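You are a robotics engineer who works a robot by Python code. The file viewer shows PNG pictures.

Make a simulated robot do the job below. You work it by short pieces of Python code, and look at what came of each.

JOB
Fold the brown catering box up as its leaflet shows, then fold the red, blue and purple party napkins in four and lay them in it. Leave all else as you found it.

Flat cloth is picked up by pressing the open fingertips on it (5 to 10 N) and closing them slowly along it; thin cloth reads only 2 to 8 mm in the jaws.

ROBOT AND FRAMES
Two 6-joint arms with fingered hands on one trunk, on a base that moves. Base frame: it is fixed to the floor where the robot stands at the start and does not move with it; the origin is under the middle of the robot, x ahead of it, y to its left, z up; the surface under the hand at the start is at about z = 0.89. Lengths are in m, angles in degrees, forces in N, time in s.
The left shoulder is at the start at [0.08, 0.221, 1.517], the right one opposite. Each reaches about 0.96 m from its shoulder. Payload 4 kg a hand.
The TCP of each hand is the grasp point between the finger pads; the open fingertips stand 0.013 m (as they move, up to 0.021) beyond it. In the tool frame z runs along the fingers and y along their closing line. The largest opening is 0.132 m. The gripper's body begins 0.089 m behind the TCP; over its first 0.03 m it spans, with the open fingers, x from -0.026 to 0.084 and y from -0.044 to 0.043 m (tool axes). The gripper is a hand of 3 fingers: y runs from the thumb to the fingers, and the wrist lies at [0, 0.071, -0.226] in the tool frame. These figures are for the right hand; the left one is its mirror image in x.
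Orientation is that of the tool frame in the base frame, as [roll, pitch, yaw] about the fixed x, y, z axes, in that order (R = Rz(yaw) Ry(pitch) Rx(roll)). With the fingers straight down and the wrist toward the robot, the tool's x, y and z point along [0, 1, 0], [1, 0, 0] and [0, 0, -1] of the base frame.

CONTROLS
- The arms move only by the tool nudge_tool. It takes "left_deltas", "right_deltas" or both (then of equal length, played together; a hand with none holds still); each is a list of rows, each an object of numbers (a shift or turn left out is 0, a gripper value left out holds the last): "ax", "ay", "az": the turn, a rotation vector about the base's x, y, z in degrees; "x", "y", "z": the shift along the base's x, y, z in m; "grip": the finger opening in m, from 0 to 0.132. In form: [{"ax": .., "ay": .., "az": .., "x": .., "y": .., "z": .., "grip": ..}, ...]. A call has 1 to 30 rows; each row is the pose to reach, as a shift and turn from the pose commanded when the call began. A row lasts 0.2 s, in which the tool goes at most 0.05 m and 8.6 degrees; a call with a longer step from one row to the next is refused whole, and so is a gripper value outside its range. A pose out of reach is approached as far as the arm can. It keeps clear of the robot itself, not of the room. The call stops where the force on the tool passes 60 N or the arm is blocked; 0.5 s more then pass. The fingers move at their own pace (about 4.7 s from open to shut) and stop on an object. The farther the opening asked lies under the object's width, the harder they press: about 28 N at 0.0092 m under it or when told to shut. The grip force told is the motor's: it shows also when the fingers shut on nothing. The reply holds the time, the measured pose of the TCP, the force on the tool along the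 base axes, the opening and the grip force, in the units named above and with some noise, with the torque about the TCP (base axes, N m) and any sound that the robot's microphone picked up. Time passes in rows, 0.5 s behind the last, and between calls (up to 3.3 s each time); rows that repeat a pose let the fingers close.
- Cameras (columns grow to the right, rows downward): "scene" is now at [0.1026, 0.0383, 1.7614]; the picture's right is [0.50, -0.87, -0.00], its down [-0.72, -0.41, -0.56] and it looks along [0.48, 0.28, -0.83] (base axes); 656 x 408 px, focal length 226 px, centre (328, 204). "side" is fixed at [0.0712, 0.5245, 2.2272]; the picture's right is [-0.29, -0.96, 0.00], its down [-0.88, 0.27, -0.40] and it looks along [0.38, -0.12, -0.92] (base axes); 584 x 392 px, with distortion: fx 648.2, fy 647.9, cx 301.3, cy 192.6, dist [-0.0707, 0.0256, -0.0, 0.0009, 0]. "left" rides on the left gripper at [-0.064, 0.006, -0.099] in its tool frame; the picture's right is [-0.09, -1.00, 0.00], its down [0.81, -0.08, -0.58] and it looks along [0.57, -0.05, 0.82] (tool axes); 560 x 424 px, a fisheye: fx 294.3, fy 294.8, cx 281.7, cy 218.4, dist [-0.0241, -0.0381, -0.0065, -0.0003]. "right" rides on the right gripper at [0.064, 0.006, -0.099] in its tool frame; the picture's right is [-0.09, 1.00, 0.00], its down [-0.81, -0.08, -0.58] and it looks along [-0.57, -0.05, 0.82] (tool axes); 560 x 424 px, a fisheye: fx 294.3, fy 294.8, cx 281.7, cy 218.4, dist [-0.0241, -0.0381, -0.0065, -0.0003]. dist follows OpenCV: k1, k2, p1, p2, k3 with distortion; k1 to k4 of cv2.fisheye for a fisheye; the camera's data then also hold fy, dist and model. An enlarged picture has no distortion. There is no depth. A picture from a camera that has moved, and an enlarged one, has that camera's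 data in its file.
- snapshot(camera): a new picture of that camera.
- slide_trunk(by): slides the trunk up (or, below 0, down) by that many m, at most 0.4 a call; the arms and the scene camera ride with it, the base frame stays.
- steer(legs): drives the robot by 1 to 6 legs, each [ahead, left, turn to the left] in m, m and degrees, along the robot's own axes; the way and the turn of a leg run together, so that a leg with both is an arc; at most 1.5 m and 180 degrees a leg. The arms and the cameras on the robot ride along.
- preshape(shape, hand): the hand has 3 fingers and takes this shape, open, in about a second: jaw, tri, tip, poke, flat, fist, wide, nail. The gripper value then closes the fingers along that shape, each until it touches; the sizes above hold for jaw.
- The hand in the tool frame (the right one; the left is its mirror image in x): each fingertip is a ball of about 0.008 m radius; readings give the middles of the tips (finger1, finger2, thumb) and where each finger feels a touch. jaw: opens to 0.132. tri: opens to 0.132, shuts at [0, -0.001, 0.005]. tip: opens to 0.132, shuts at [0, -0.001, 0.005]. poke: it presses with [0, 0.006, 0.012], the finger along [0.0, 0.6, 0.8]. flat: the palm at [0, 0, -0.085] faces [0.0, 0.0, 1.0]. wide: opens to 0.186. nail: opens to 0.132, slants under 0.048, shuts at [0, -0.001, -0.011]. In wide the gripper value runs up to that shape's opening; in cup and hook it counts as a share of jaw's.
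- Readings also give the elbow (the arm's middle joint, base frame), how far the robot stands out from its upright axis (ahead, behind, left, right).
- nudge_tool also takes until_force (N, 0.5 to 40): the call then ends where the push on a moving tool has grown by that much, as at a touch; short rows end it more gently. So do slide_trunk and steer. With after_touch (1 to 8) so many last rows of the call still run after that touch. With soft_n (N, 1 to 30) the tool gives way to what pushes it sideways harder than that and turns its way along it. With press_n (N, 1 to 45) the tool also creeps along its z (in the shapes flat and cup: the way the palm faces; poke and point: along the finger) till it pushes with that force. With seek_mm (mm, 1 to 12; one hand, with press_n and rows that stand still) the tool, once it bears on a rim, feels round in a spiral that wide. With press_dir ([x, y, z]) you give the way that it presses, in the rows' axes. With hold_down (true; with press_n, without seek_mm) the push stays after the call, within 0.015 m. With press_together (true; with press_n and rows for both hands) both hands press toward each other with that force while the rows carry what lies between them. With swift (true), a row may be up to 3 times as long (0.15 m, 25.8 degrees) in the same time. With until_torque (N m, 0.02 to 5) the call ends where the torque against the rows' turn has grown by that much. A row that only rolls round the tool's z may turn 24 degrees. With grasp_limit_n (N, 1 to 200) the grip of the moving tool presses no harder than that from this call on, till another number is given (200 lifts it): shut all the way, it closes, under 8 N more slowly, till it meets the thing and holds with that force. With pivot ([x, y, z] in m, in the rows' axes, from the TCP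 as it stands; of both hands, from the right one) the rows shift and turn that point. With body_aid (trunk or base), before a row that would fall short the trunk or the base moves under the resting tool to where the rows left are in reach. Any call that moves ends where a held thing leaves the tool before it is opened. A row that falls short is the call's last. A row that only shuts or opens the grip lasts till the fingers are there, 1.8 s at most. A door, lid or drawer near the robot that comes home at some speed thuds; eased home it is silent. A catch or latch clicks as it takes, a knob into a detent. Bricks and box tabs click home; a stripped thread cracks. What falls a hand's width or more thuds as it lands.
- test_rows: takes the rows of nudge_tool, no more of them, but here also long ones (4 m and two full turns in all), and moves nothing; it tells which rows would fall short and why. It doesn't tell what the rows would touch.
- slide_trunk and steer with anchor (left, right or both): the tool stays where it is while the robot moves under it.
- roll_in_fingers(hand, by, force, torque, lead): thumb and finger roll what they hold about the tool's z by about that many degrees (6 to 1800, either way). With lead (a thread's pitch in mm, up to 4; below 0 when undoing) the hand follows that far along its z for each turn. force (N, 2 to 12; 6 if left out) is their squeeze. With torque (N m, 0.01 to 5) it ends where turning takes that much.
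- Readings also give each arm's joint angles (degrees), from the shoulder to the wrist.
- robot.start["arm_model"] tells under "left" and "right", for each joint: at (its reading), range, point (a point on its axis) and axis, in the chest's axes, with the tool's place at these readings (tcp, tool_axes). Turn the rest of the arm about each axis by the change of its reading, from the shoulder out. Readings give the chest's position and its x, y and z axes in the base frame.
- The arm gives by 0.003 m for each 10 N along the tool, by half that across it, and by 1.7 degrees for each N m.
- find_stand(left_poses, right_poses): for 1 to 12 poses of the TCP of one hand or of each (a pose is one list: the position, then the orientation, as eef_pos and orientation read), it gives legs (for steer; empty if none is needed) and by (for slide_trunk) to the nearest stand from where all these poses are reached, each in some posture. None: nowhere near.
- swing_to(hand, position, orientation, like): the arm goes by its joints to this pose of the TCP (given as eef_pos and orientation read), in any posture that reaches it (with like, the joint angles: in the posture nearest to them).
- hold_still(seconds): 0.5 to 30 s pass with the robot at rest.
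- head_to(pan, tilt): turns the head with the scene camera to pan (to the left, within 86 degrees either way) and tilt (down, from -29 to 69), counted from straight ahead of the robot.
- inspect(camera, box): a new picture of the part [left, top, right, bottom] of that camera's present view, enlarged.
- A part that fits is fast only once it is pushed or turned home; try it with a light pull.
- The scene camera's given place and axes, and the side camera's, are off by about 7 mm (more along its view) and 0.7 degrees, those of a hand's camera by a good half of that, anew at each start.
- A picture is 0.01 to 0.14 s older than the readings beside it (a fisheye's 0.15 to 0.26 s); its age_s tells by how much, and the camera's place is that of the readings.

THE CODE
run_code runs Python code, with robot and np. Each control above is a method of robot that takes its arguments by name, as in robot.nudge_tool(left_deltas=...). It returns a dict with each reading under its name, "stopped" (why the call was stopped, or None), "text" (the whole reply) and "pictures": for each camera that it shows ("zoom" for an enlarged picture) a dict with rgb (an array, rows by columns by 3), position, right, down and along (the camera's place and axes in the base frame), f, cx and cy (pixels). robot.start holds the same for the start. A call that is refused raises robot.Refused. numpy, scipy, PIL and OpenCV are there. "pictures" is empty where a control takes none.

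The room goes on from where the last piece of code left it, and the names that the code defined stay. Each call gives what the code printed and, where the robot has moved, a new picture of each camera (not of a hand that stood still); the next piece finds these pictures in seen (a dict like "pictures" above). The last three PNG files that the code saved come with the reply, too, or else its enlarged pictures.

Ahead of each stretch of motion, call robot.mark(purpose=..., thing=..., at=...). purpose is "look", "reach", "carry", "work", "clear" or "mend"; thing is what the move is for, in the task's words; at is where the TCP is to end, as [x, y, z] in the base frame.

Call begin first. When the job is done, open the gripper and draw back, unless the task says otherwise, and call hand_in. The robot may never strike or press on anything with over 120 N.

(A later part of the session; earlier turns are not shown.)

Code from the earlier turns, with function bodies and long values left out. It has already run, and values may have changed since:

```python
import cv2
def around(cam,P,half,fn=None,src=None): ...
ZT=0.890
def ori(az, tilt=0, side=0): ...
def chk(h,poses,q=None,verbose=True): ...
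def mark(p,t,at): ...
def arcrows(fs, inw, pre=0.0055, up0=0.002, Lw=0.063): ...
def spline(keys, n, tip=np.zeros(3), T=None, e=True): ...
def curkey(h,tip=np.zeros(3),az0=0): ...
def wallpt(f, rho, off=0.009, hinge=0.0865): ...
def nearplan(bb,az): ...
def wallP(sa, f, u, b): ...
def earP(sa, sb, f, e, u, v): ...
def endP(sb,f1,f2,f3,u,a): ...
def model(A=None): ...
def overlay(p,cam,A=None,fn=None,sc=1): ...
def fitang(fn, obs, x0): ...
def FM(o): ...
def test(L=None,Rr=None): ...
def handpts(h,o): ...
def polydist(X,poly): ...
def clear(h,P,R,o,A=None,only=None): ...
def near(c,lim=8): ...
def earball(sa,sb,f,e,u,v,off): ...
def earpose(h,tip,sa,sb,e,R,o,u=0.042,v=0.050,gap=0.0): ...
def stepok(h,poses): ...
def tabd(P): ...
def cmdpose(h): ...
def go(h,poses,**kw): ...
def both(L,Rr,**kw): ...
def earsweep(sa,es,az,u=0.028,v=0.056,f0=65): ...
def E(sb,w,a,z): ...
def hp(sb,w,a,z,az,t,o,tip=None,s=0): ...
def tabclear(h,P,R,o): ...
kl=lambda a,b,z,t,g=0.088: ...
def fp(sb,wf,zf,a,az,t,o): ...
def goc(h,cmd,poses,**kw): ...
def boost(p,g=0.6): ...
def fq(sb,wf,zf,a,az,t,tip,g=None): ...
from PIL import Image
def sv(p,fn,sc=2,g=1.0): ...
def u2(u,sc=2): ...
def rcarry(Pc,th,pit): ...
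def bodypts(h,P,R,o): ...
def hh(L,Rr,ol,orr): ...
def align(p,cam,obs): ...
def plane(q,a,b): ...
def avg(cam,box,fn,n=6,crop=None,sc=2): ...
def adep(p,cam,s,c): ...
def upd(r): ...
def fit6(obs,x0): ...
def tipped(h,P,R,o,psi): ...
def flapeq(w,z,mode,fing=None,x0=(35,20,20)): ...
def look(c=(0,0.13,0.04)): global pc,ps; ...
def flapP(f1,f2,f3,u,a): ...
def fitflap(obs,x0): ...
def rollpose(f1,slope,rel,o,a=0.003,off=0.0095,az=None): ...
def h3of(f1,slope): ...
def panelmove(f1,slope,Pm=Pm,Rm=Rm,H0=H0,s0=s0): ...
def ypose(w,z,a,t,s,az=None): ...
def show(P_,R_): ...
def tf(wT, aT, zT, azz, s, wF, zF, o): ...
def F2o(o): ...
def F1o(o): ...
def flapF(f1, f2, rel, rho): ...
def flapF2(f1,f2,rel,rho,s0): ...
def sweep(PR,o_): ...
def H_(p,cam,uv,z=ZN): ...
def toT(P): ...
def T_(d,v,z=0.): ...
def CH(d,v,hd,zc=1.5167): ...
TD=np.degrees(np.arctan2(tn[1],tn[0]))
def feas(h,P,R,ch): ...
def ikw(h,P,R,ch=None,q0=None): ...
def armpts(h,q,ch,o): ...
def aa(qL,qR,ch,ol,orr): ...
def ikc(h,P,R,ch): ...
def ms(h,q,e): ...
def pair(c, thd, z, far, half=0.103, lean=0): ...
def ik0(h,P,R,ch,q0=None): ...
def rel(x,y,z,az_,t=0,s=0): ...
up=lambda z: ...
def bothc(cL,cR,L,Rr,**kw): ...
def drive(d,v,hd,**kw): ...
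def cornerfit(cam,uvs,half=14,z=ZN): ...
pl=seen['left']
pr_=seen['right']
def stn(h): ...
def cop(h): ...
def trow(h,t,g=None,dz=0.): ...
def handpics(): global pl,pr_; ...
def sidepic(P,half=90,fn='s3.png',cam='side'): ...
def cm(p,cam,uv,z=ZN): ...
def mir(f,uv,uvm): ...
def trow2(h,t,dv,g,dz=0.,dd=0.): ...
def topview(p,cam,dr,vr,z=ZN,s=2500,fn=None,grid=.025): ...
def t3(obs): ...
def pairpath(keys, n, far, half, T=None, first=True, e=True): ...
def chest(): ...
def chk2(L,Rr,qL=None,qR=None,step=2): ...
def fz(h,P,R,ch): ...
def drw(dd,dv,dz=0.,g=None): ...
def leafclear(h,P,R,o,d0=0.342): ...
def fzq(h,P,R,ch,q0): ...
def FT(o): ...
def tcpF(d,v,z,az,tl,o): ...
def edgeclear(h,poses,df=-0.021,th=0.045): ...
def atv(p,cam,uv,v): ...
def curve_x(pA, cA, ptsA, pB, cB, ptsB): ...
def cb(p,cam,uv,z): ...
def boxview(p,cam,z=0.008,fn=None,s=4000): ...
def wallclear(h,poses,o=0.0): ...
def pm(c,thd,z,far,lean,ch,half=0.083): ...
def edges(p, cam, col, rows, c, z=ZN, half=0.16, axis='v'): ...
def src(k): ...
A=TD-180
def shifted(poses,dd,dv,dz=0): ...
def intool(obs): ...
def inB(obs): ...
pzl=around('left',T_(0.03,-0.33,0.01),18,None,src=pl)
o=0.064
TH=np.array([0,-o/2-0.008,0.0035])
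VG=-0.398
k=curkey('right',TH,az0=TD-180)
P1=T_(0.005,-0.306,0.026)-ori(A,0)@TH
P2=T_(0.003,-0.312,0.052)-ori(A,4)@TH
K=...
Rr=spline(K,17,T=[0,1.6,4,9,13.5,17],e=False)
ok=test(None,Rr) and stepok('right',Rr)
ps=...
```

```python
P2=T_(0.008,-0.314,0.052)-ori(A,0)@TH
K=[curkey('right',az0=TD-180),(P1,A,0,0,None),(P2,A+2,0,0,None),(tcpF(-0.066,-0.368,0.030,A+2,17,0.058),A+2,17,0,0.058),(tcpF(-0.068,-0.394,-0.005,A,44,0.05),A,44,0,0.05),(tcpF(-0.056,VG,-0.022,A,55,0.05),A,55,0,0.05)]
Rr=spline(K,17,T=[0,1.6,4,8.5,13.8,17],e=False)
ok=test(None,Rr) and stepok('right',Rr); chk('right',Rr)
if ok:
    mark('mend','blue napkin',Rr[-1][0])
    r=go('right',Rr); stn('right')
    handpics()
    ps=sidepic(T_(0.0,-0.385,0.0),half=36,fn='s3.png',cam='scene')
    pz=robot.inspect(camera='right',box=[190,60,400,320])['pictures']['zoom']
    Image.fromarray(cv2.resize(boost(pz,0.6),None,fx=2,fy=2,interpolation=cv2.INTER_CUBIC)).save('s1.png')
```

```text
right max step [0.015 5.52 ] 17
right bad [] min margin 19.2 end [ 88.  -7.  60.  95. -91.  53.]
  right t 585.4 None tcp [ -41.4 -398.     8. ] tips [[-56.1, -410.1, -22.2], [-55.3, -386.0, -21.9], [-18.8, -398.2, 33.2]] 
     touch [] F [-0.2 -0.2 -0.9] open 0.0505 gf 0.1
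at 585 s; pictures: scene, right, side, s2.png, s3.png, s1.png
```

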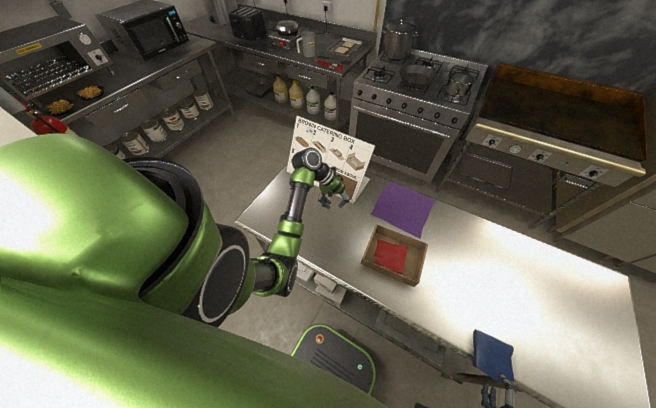

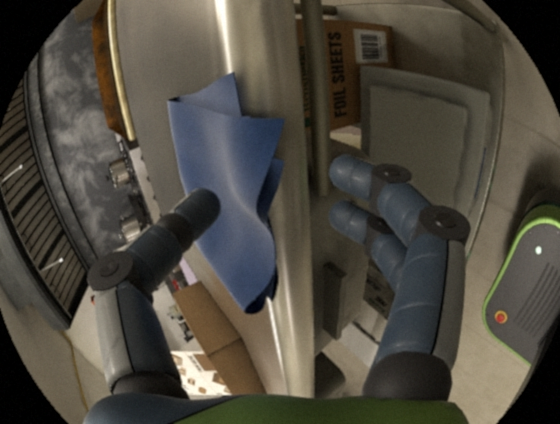

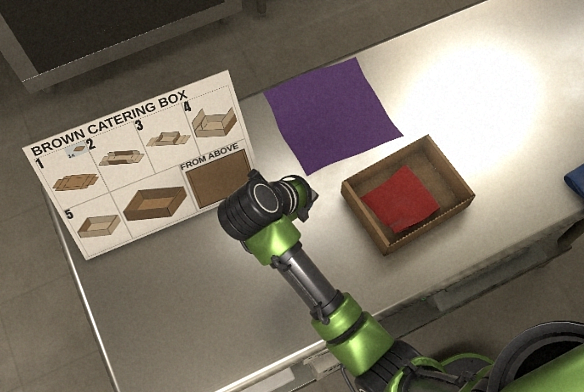

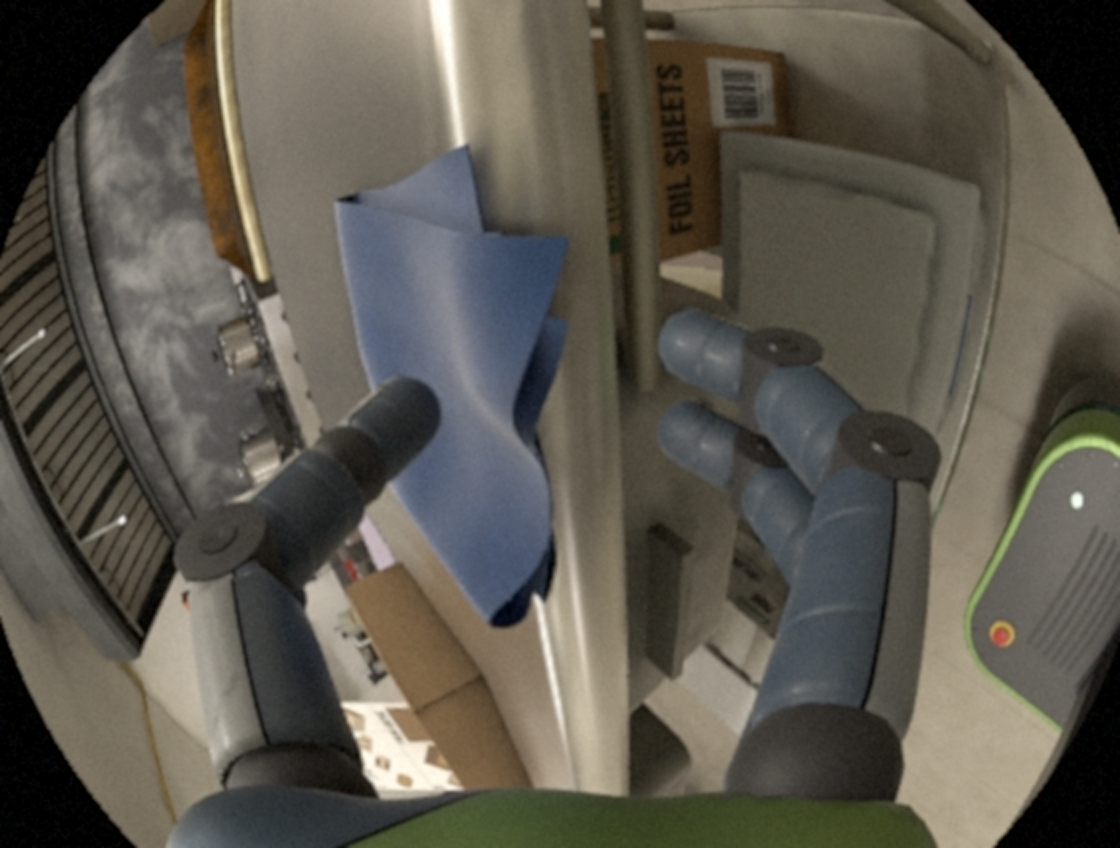

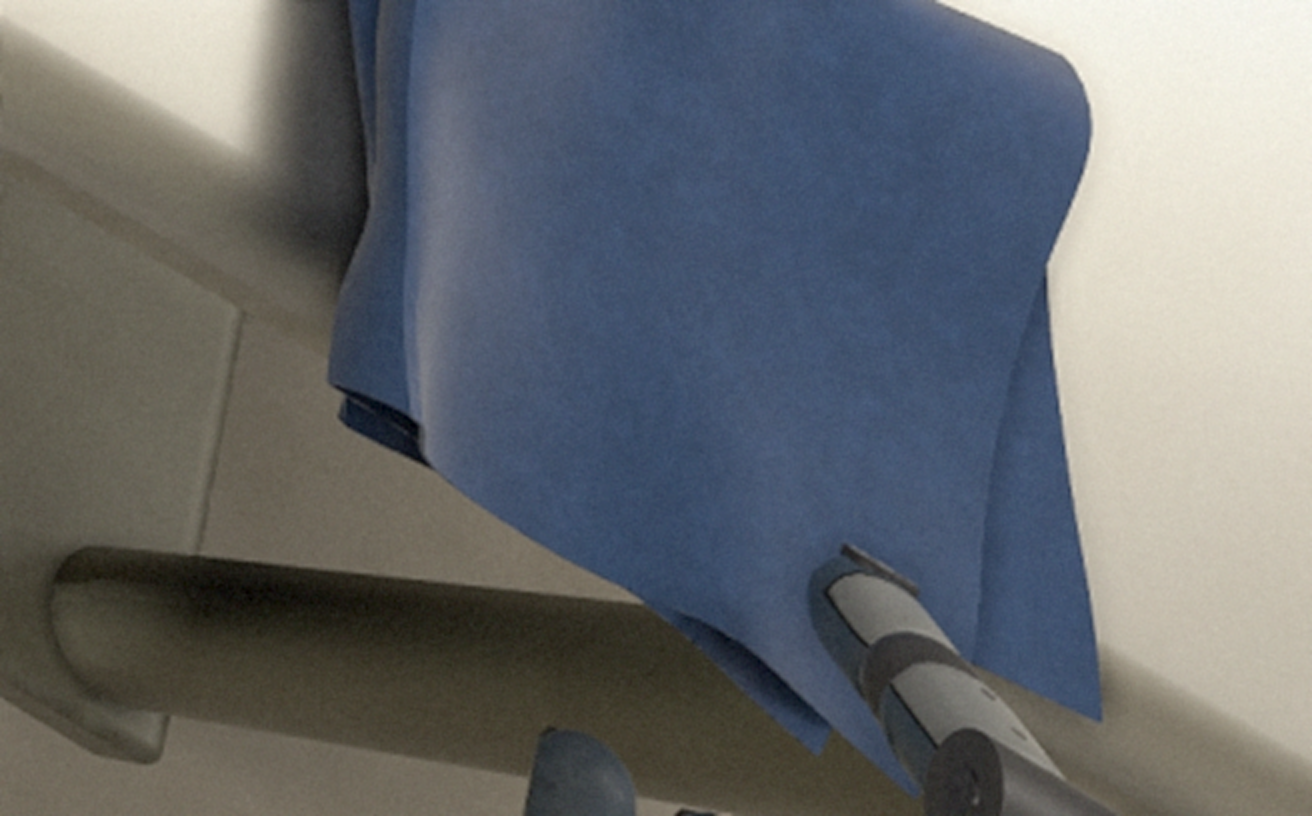

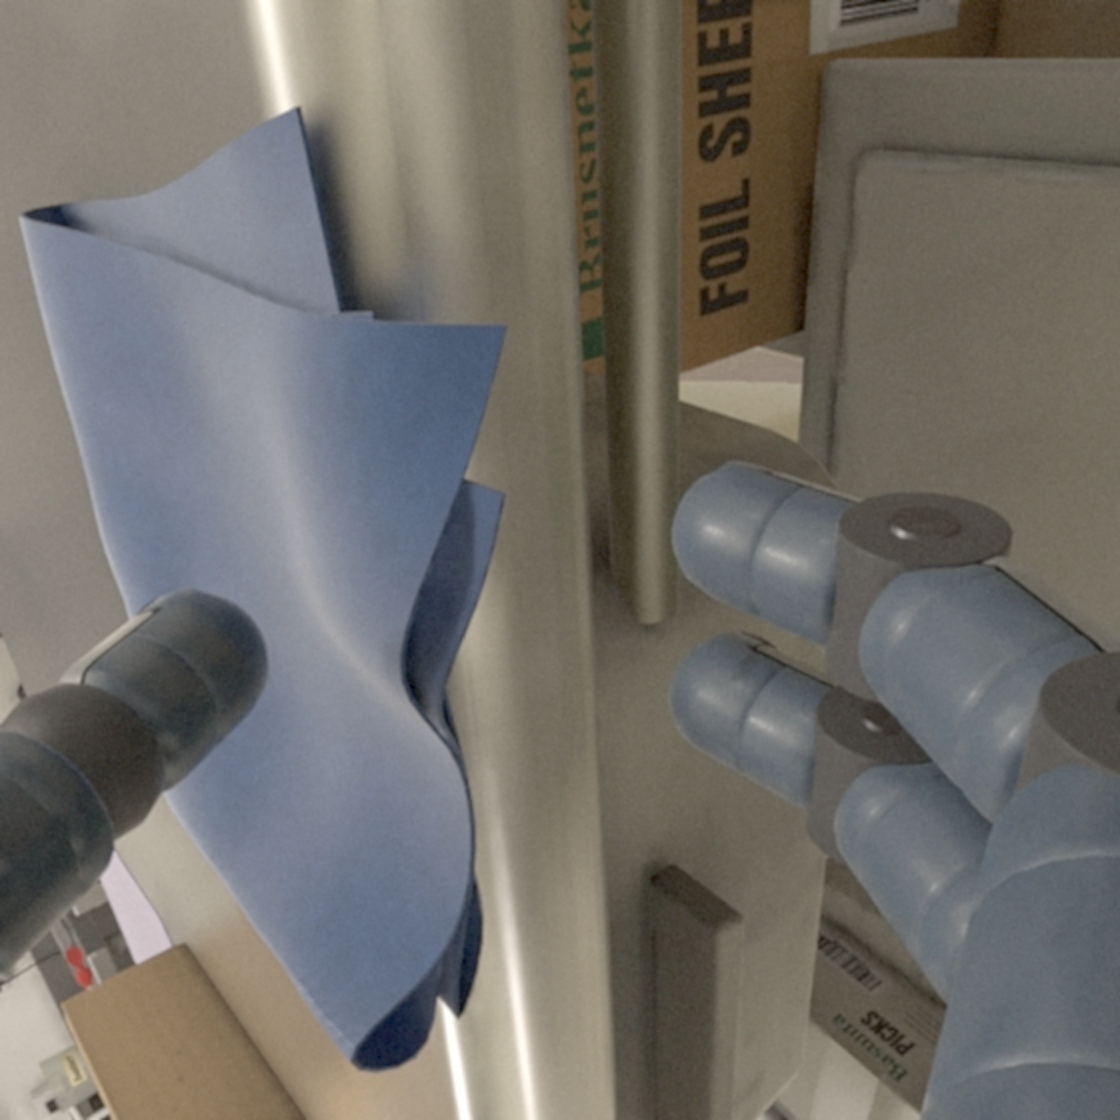

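```python
print('top outer',t3([(pz,'right',(506,326)),(ps,'scene',(920,797))]))
print('top inner',t3([(pz,'right',(503,492)),(ps,'scene',(820,755))]))
print('bottom outer',t3([(pz,'right',(299,108)),(ps,'scene',(1101,720))]))
print('bottom inner',[cm(pz,'right',(372,311),ZT+z).tolist() for z in (0,0.002,0.004)])
print('inner hem',curve_x(pz,'right',[(490,555),(468,625),(447,690)],ps,'scene',[(820,755),(760,700),(692,640),(650,607),(600,573)]))
print('outer hem',curve_x(pz,'right',[(480,430),(450,520),(420,600),(403,660),(430,715)],ps,'scene',[(920,797),(830,727),(780,678),(730,635),(690,615),(660,610)]))
print('rail',[cm(pz,'right',(650,600),ZT+z).tolist() for z in (-0.05,-0.07,-0.09)])
```

```text
top outer (array([ -33. , -432.4,   -9.6]), [[-5.7, -4.6], [-4.1, 1.0]])
top inner (array([ -36.4, -414.1,   -5.2]), [[-2.7, -1.9], [-1.4, 0.9]])
bottom outer (array([  -6.6, -454.6,   -1.3]), [[-4.1, -4.1], [-3.1, -0.3]])
bottom inner [[-20.5, -433.7], [-24.3, -434.8], [-28.1, -435.9]]
inner hem [([-33.3, -404.4, -4.8], np.float64(0.1)), ([-32.5, -395.3, -0.7], np.float64(0.0)), ([-31.9, -386.6, 3.4], np.float64(0.0))]
outer hem [([-31.1, -419.8, -6.6], np.float64(0.1)), ([-30.7, -409.7, -1.1], np.float64(0.0)), ([-29.8, -400.1, 4.3], np.float64(0.0)), ([-29.2, -392.1, 7.8], np.float64(0.0)), ([-30.2, -382.6, 5.6], np.float64(0.0))]
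rail [[-12.8, -371.0], [9.7, -353.6], [32.1, -336.3]]
at 585 s; pictures: none, as the robot has not moved
```

```python
VG=-0.400
path=[(-0.046,-0.022,0.046),(-0.038,-0.019,0.041),(-0.0350,-0.012,0.036),(-0.0348,-0.005,0.031),(-0.0348,0.002,0.026),(-0.0345,0.008,0.022)]
U=[(tcpF(d,VG,z,A,55,o),ori(A,55),o) for d,z,o in path]
assert test(None,U) and stepok('right',U)
mark('mend','blue napkin',U[-1][0])
r=go('right',U); stn('right'); handpics()
ps=sidepic(T_(-0.02,-0.39,0.0),half=30,fn='s3.png',cam='scene')
pz=robot.inspect(camera='right',box=[210,80,390,280])['pictures']['zoom']
Image.fromarray(cv2.resize(boost(pz,0.6),None,fx=2,fy=2,interpolation=cv2.INTER_CUBIC)).save('s1.png')
```

```text
right max step [0.009 0.224] 6
  right t 587.1 None tcp [ -27.3 -399.7   26.1] tips [[-34.5, -411.9, 7.7], [-33.7, -387.7, 8.0], [-13.5, -399.6, 39.4]] 
     touch [] F [-0.1 -0.6 -1.2] open 0.0238 gf 0.0
at 587 s; pictures: scene, right, side, s2.png, s3.png, s1.png
```

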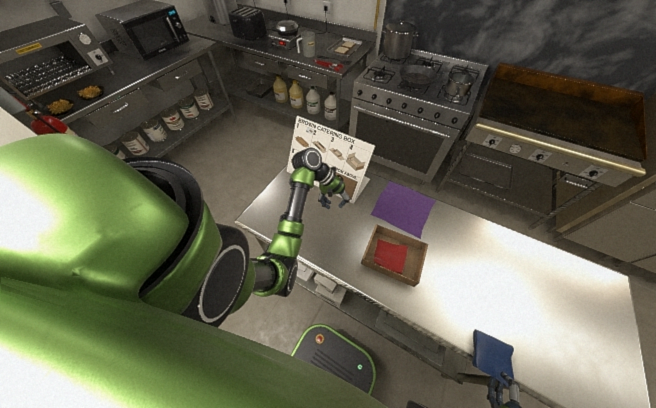

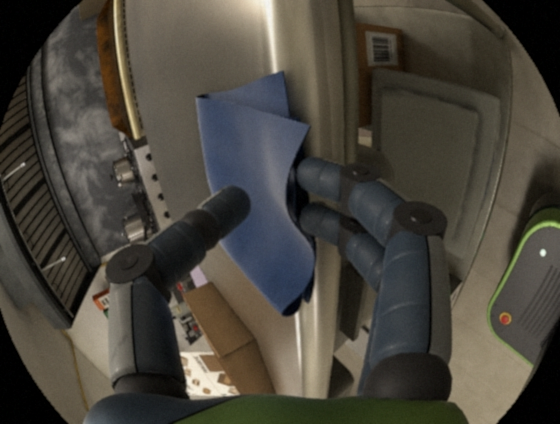

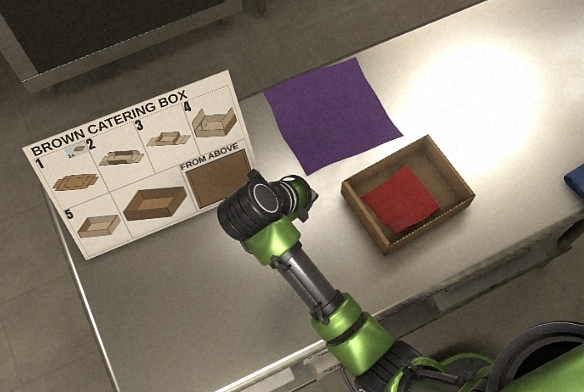

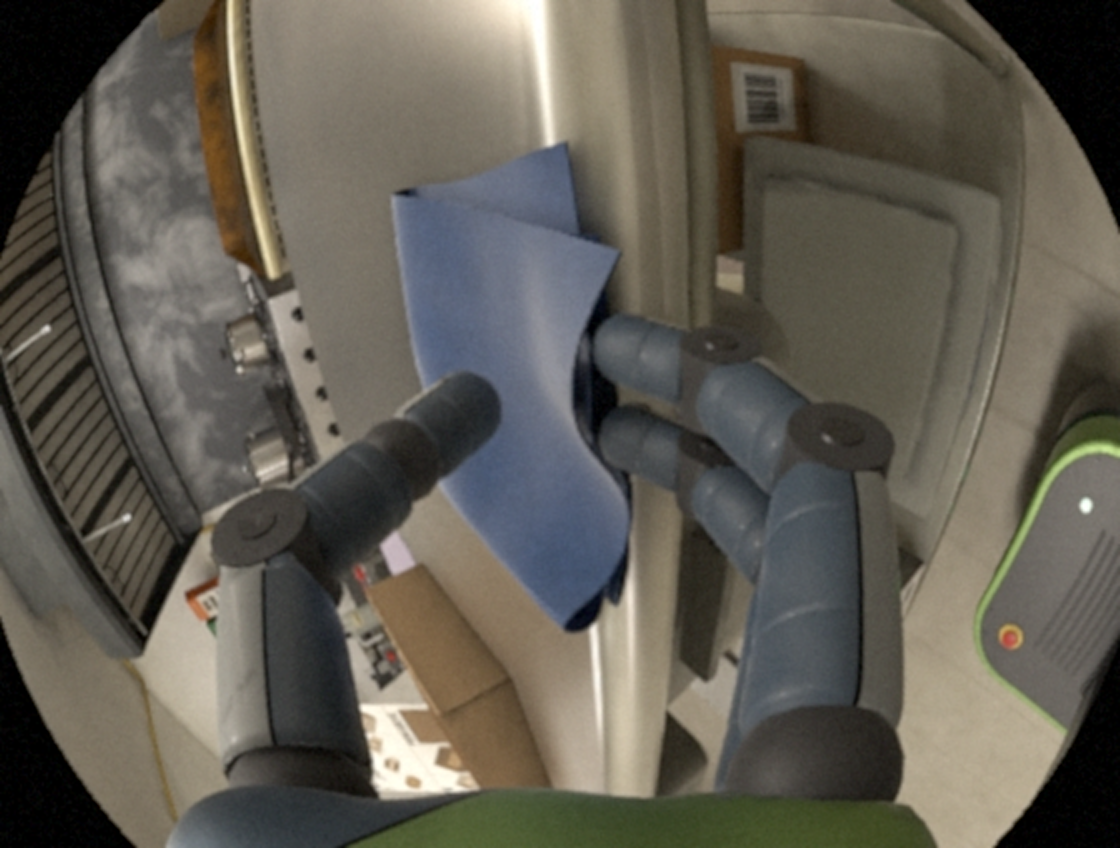

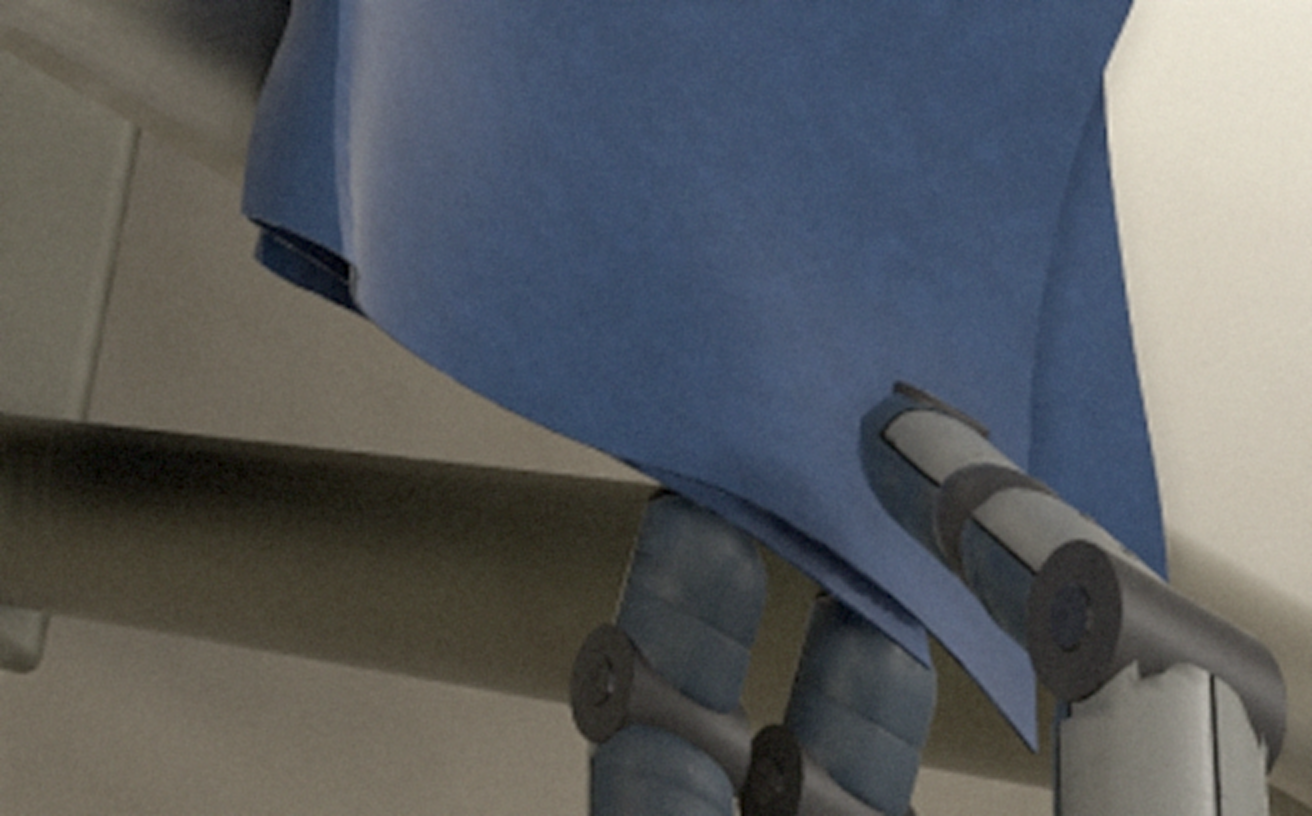

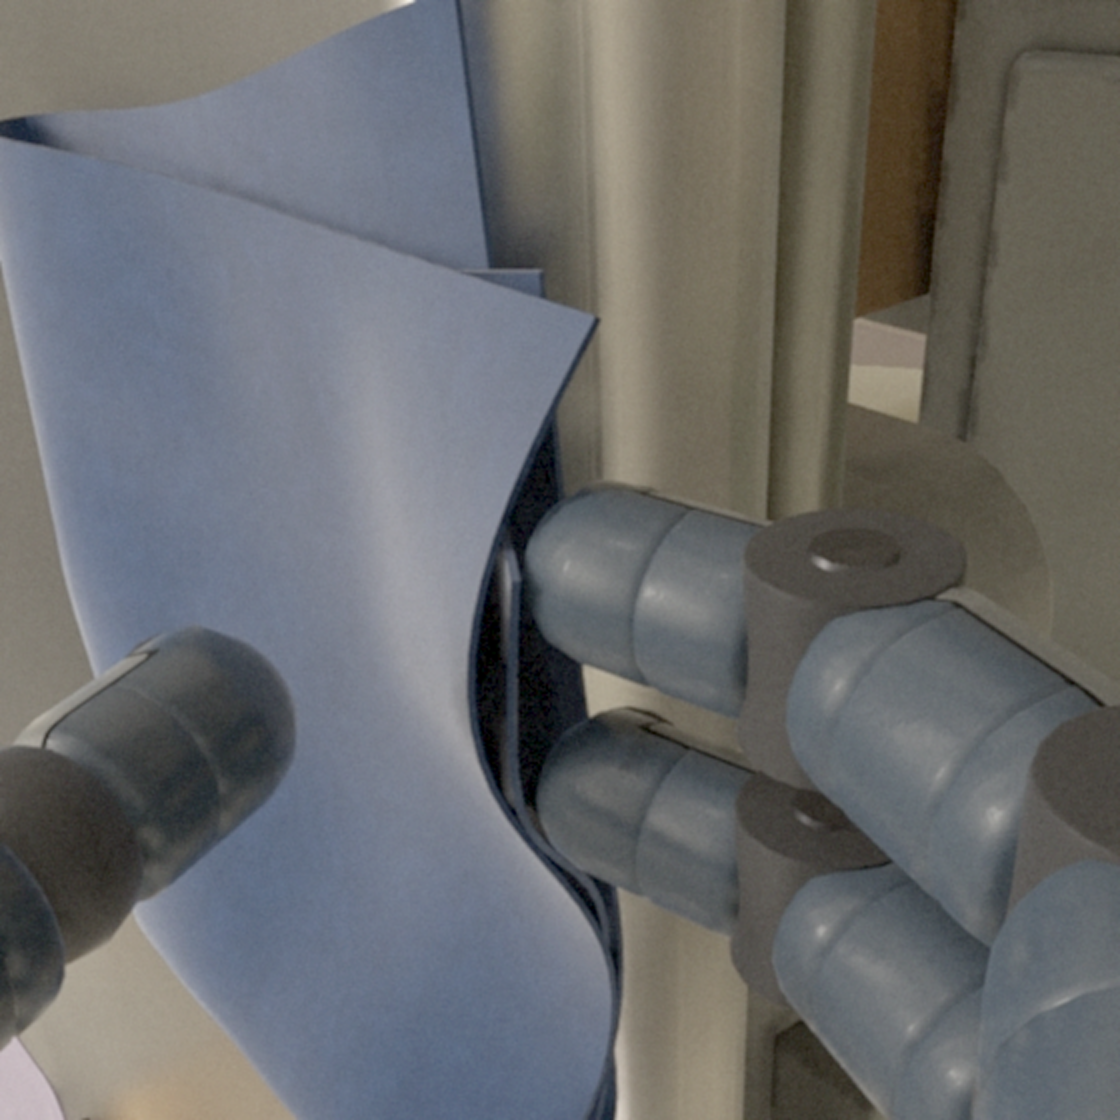

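```python
path=[(-0.031,0.010,0.022),(-0.027,0.011,0.022),(-0.023,0.011,0.022),(-0.019,0.011,0.022)]
U=[(tcpF(d,VG,z,A,55,0.0238),ori(A,55),None) for d,z,o in path]
assert test(None,U) and stepok('right',U)
r=go('right',U); stn('right'); handpics()
ps=sidepic(T_(-0.01,-0.39,0.0),half=30,fn='s3.png',cam='scene')
pz=robot.inspect(camera='right',box=[210,80,390,280])['pictures']['zoom']
Image.fromarray(cv2.resize(boost(pz,0.6),None,fx=2,fy=2,interpolation=cv2.INTER_CUBIC)).save('s1.png')
```

```text
right max step [0.005 0.2  ] 4
  right t 588.5 None tcp [ -12.1 -400.3   30.6] tips [[-19.3, -412.4, 12.2], [-18.6, -388.2, 12.5], [3.4, -400.1, 45.4]] 
     touch [] F [-0.6 -0.3 -0.7] open 0.0215 gf 0.1
at 589 s; pictures: scene, right, side, s2.png, s3.png, s1.png
```

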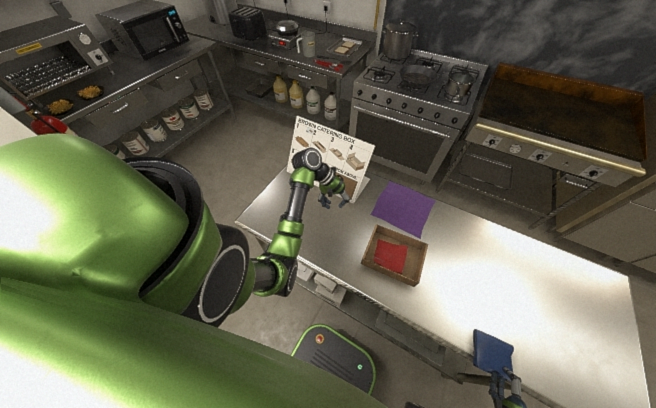

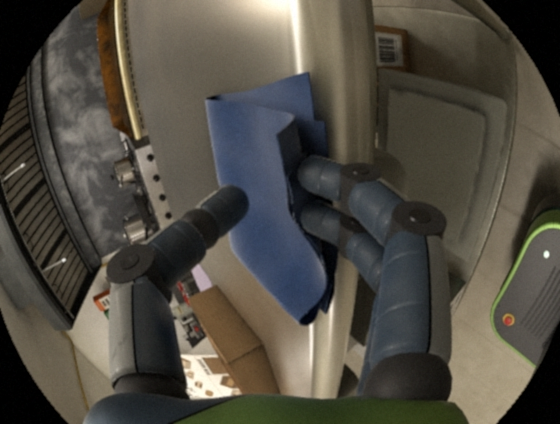

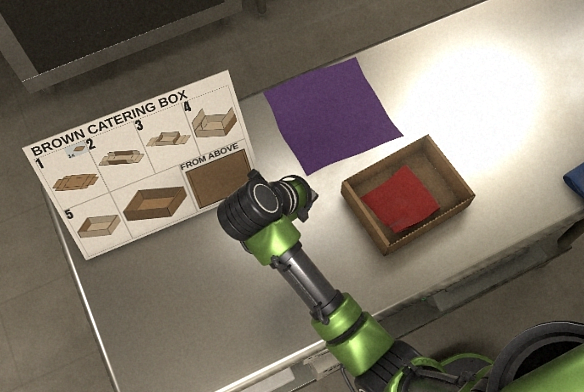

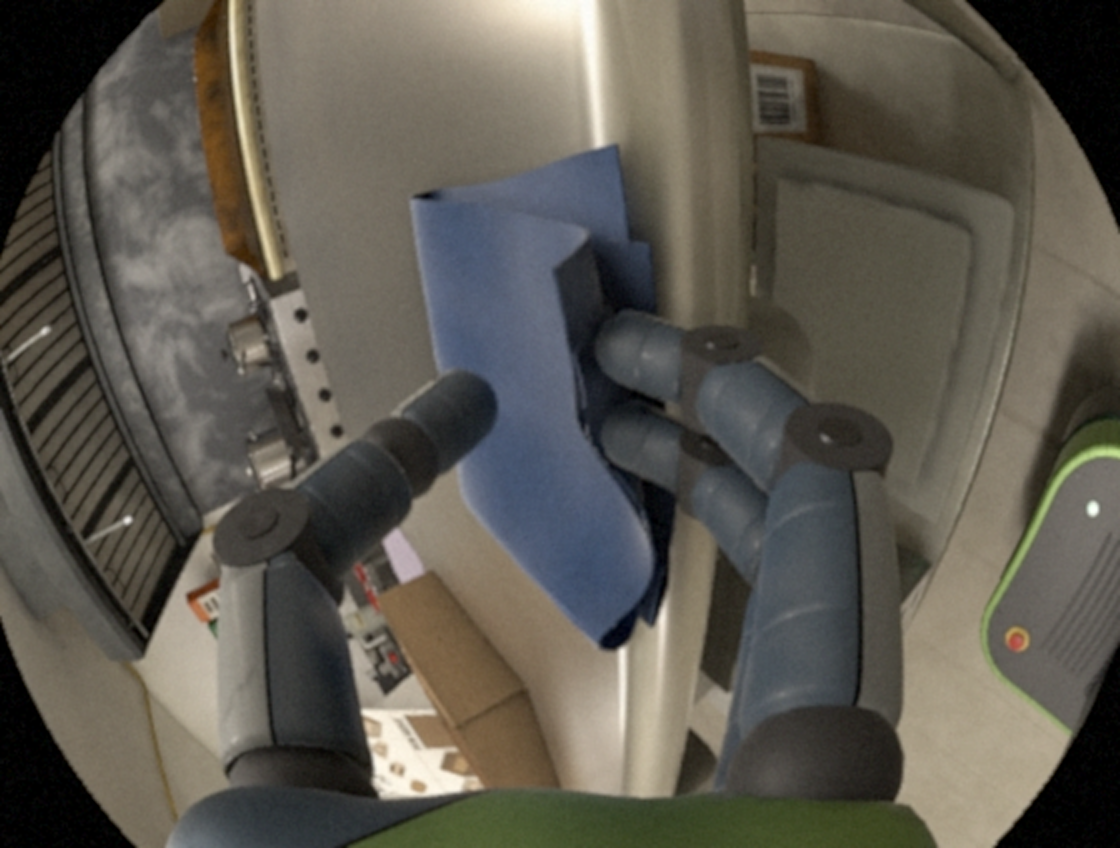

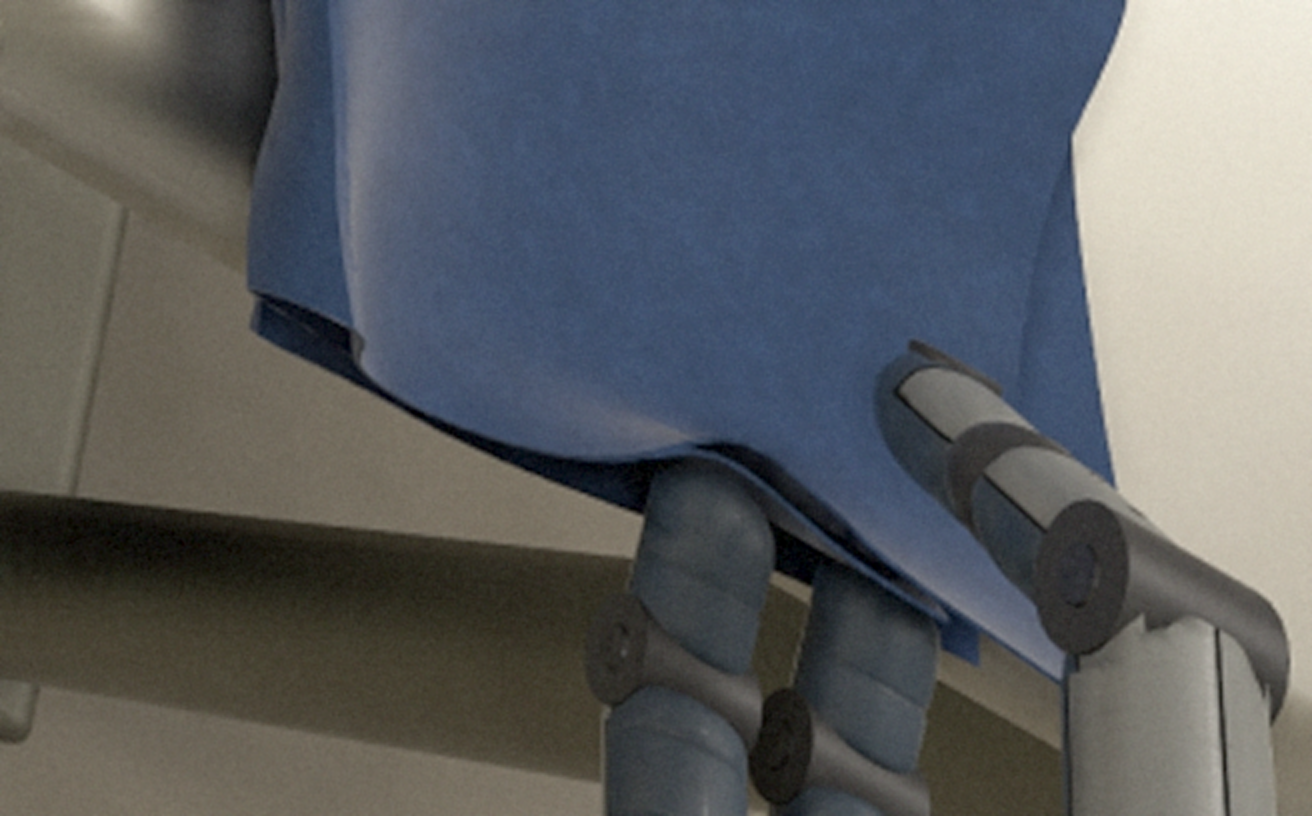

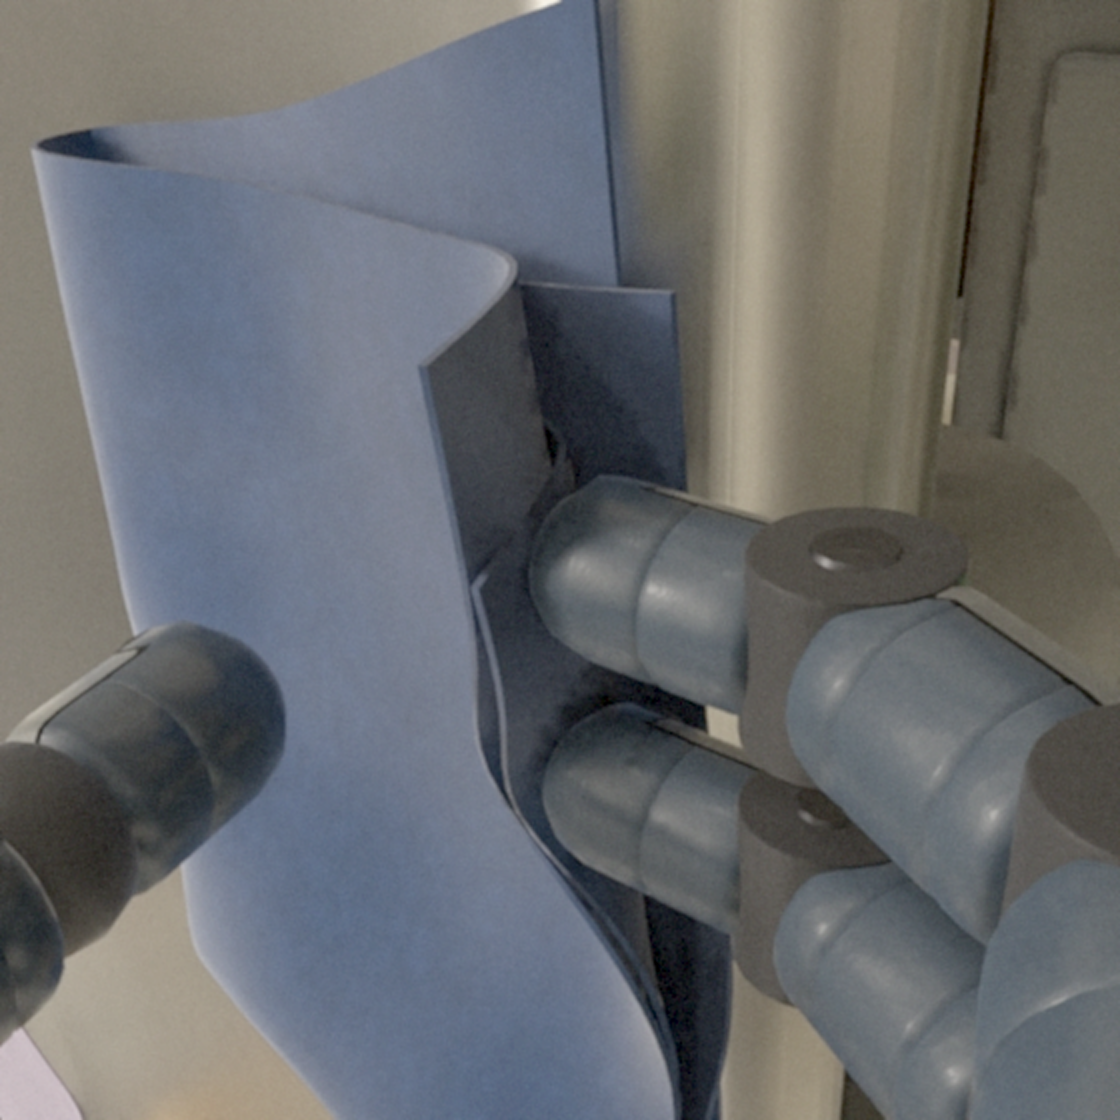

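```python
path=[(-0.018,0.012,0.0215,47),(-0.018,0.012,0.0215,40),(-0.018,0.0125,0.016,37),(-0.018,0.013,0.011,37),(-0.018,0.0135,0.006,37)]
U=[(tcpF(d,VG,z,A,tl,o),ori(A,tl),o) for d,z,o,tl in path]; U.append((U[-1][0],U[-1][1],0.0))
assert test(None,U) and stepok('right',U)
r=go('right',U,grasp_limit_n=6); stn('right'); handpics()
ps=sidepic(T_(0.01,-0.39,0.0),half=36,fn='s3.png',cam='scene')
pz=robot.inspect(camera='right',box=[190,60,390,290])['pictures']['zoom']
Image.fromarray(cv2.resize(boost(pz,0.6),None,fx=2,fy=2,interpolation=cv2.INTER_CUBIC)).save('s1.png')
```

```text
right max step [0.004 8.002] 6
  right t 591.1 None tcp [ -12.2 -399.7   24. ] tips [[-11.7, -411.9, 16.0], [-11.3, -387.6, 15.8], [-3.1, -399.6, 24.7]] 
     touch [] F [ 0.5 -0.2 -0.5] open 0.0 gf 5.5
at 591 s; pictures: scene, right, side, s2.png, s3.png, s1.png
```

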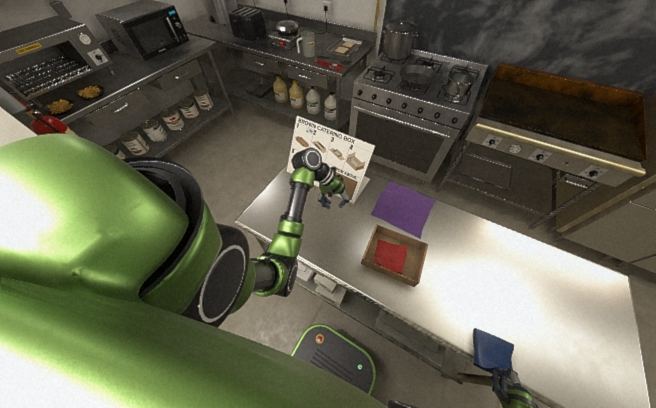

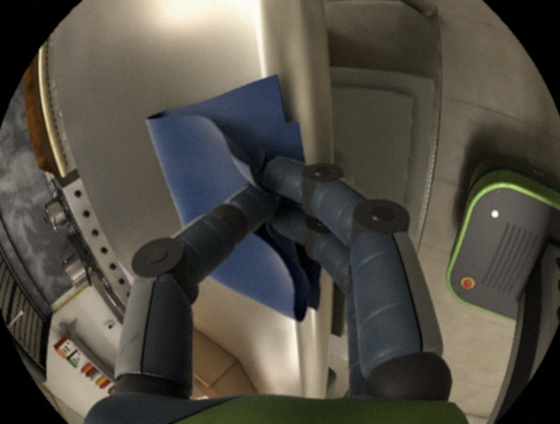

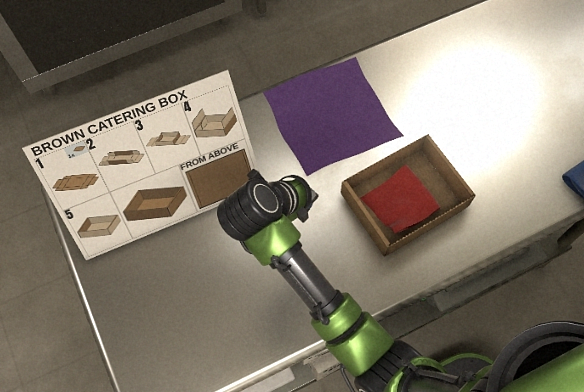

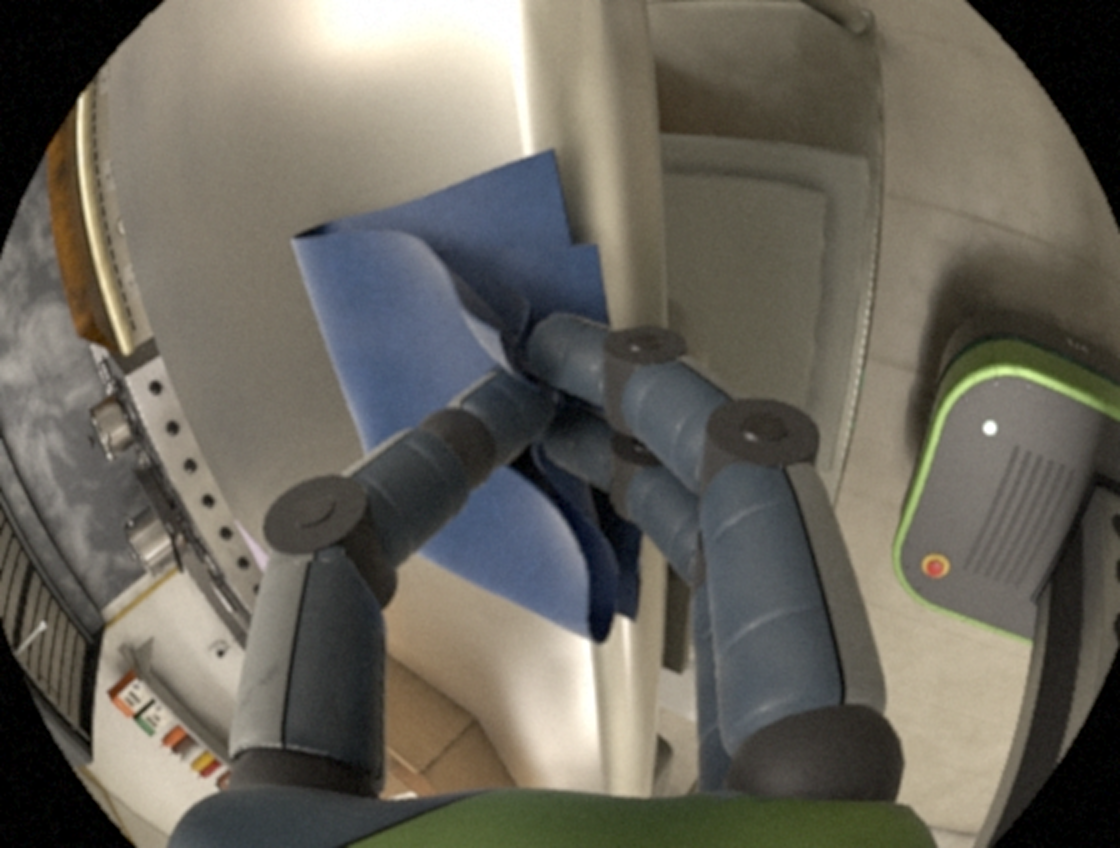

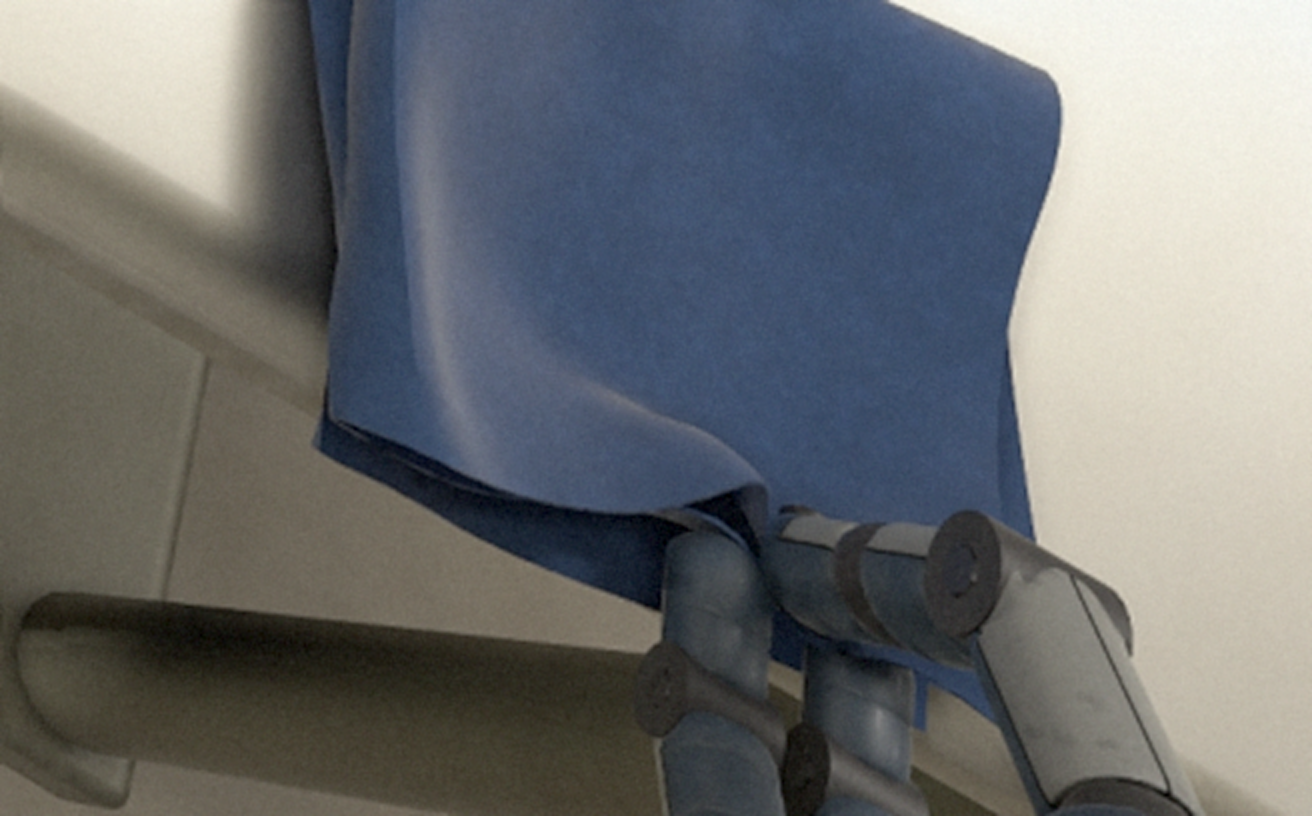

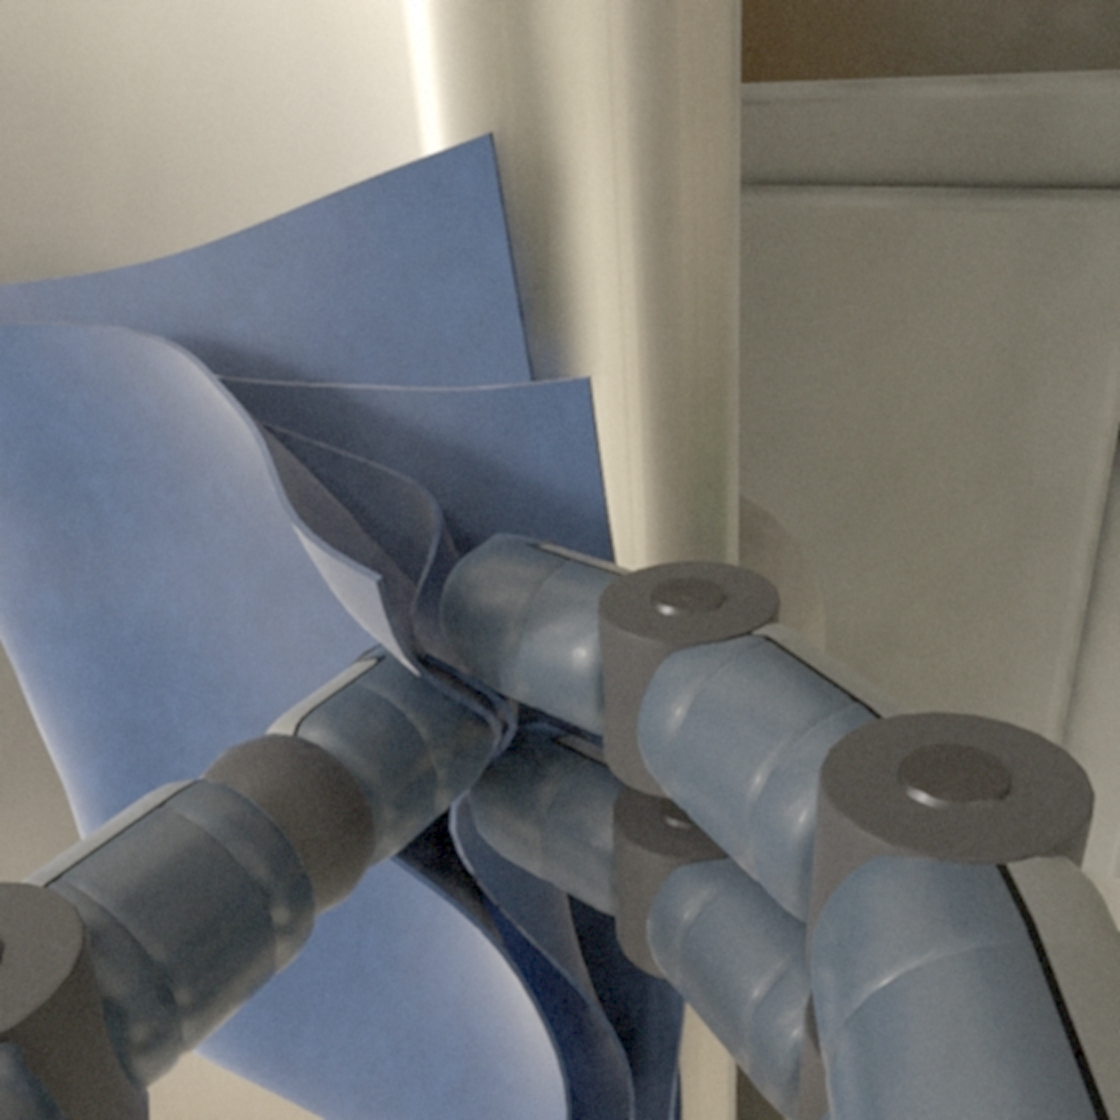

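```python
k=curkey('right',az0=TD-180)
K=[k,(T_(0.0,-0.401,0.06),A+1,33,0,None),(T_(0.026,-0.408,0.090),A+4,28,0,None),(T_(0.006,-0.417,0.062),A+7.5,32,0,None),(T_(-0.012,-0.4165,0.026),A+7.5,37,0,None)]
Rr=spline(K,15,T=[0,3,7,11,15],e=False); assert test(None,Rr) and stepok('right',Rr)
mark('mend','blue napkin',Rr[-1][0])
r=go('right',Rr); stn('right'); handpics()
ps=sidepic(T_(0.02,-0.39,0.0),half=42,fn='s3.png',cam='scene')
topview(pr_,'right',(-0.1,0.15),(-0.50,-0.24),z=ZT+0.002,fn='s1.png',s=3500);
```

```text
right max step [0.014 1.798] 15
  right t 594.6 None tcp [ -12.  -416.9   26. ] tips [[-10.3, -428.8, 18.9], [-12.8, -404.8, 17.8], [-3.0, -415.6, 26.7]] 
     touch [] F [ 0.4 -0.4 -0.3] open 0.0 gf 6.0
at 595 s; pictures: scene, right, side, s2.png, s3.png, s1.png
```

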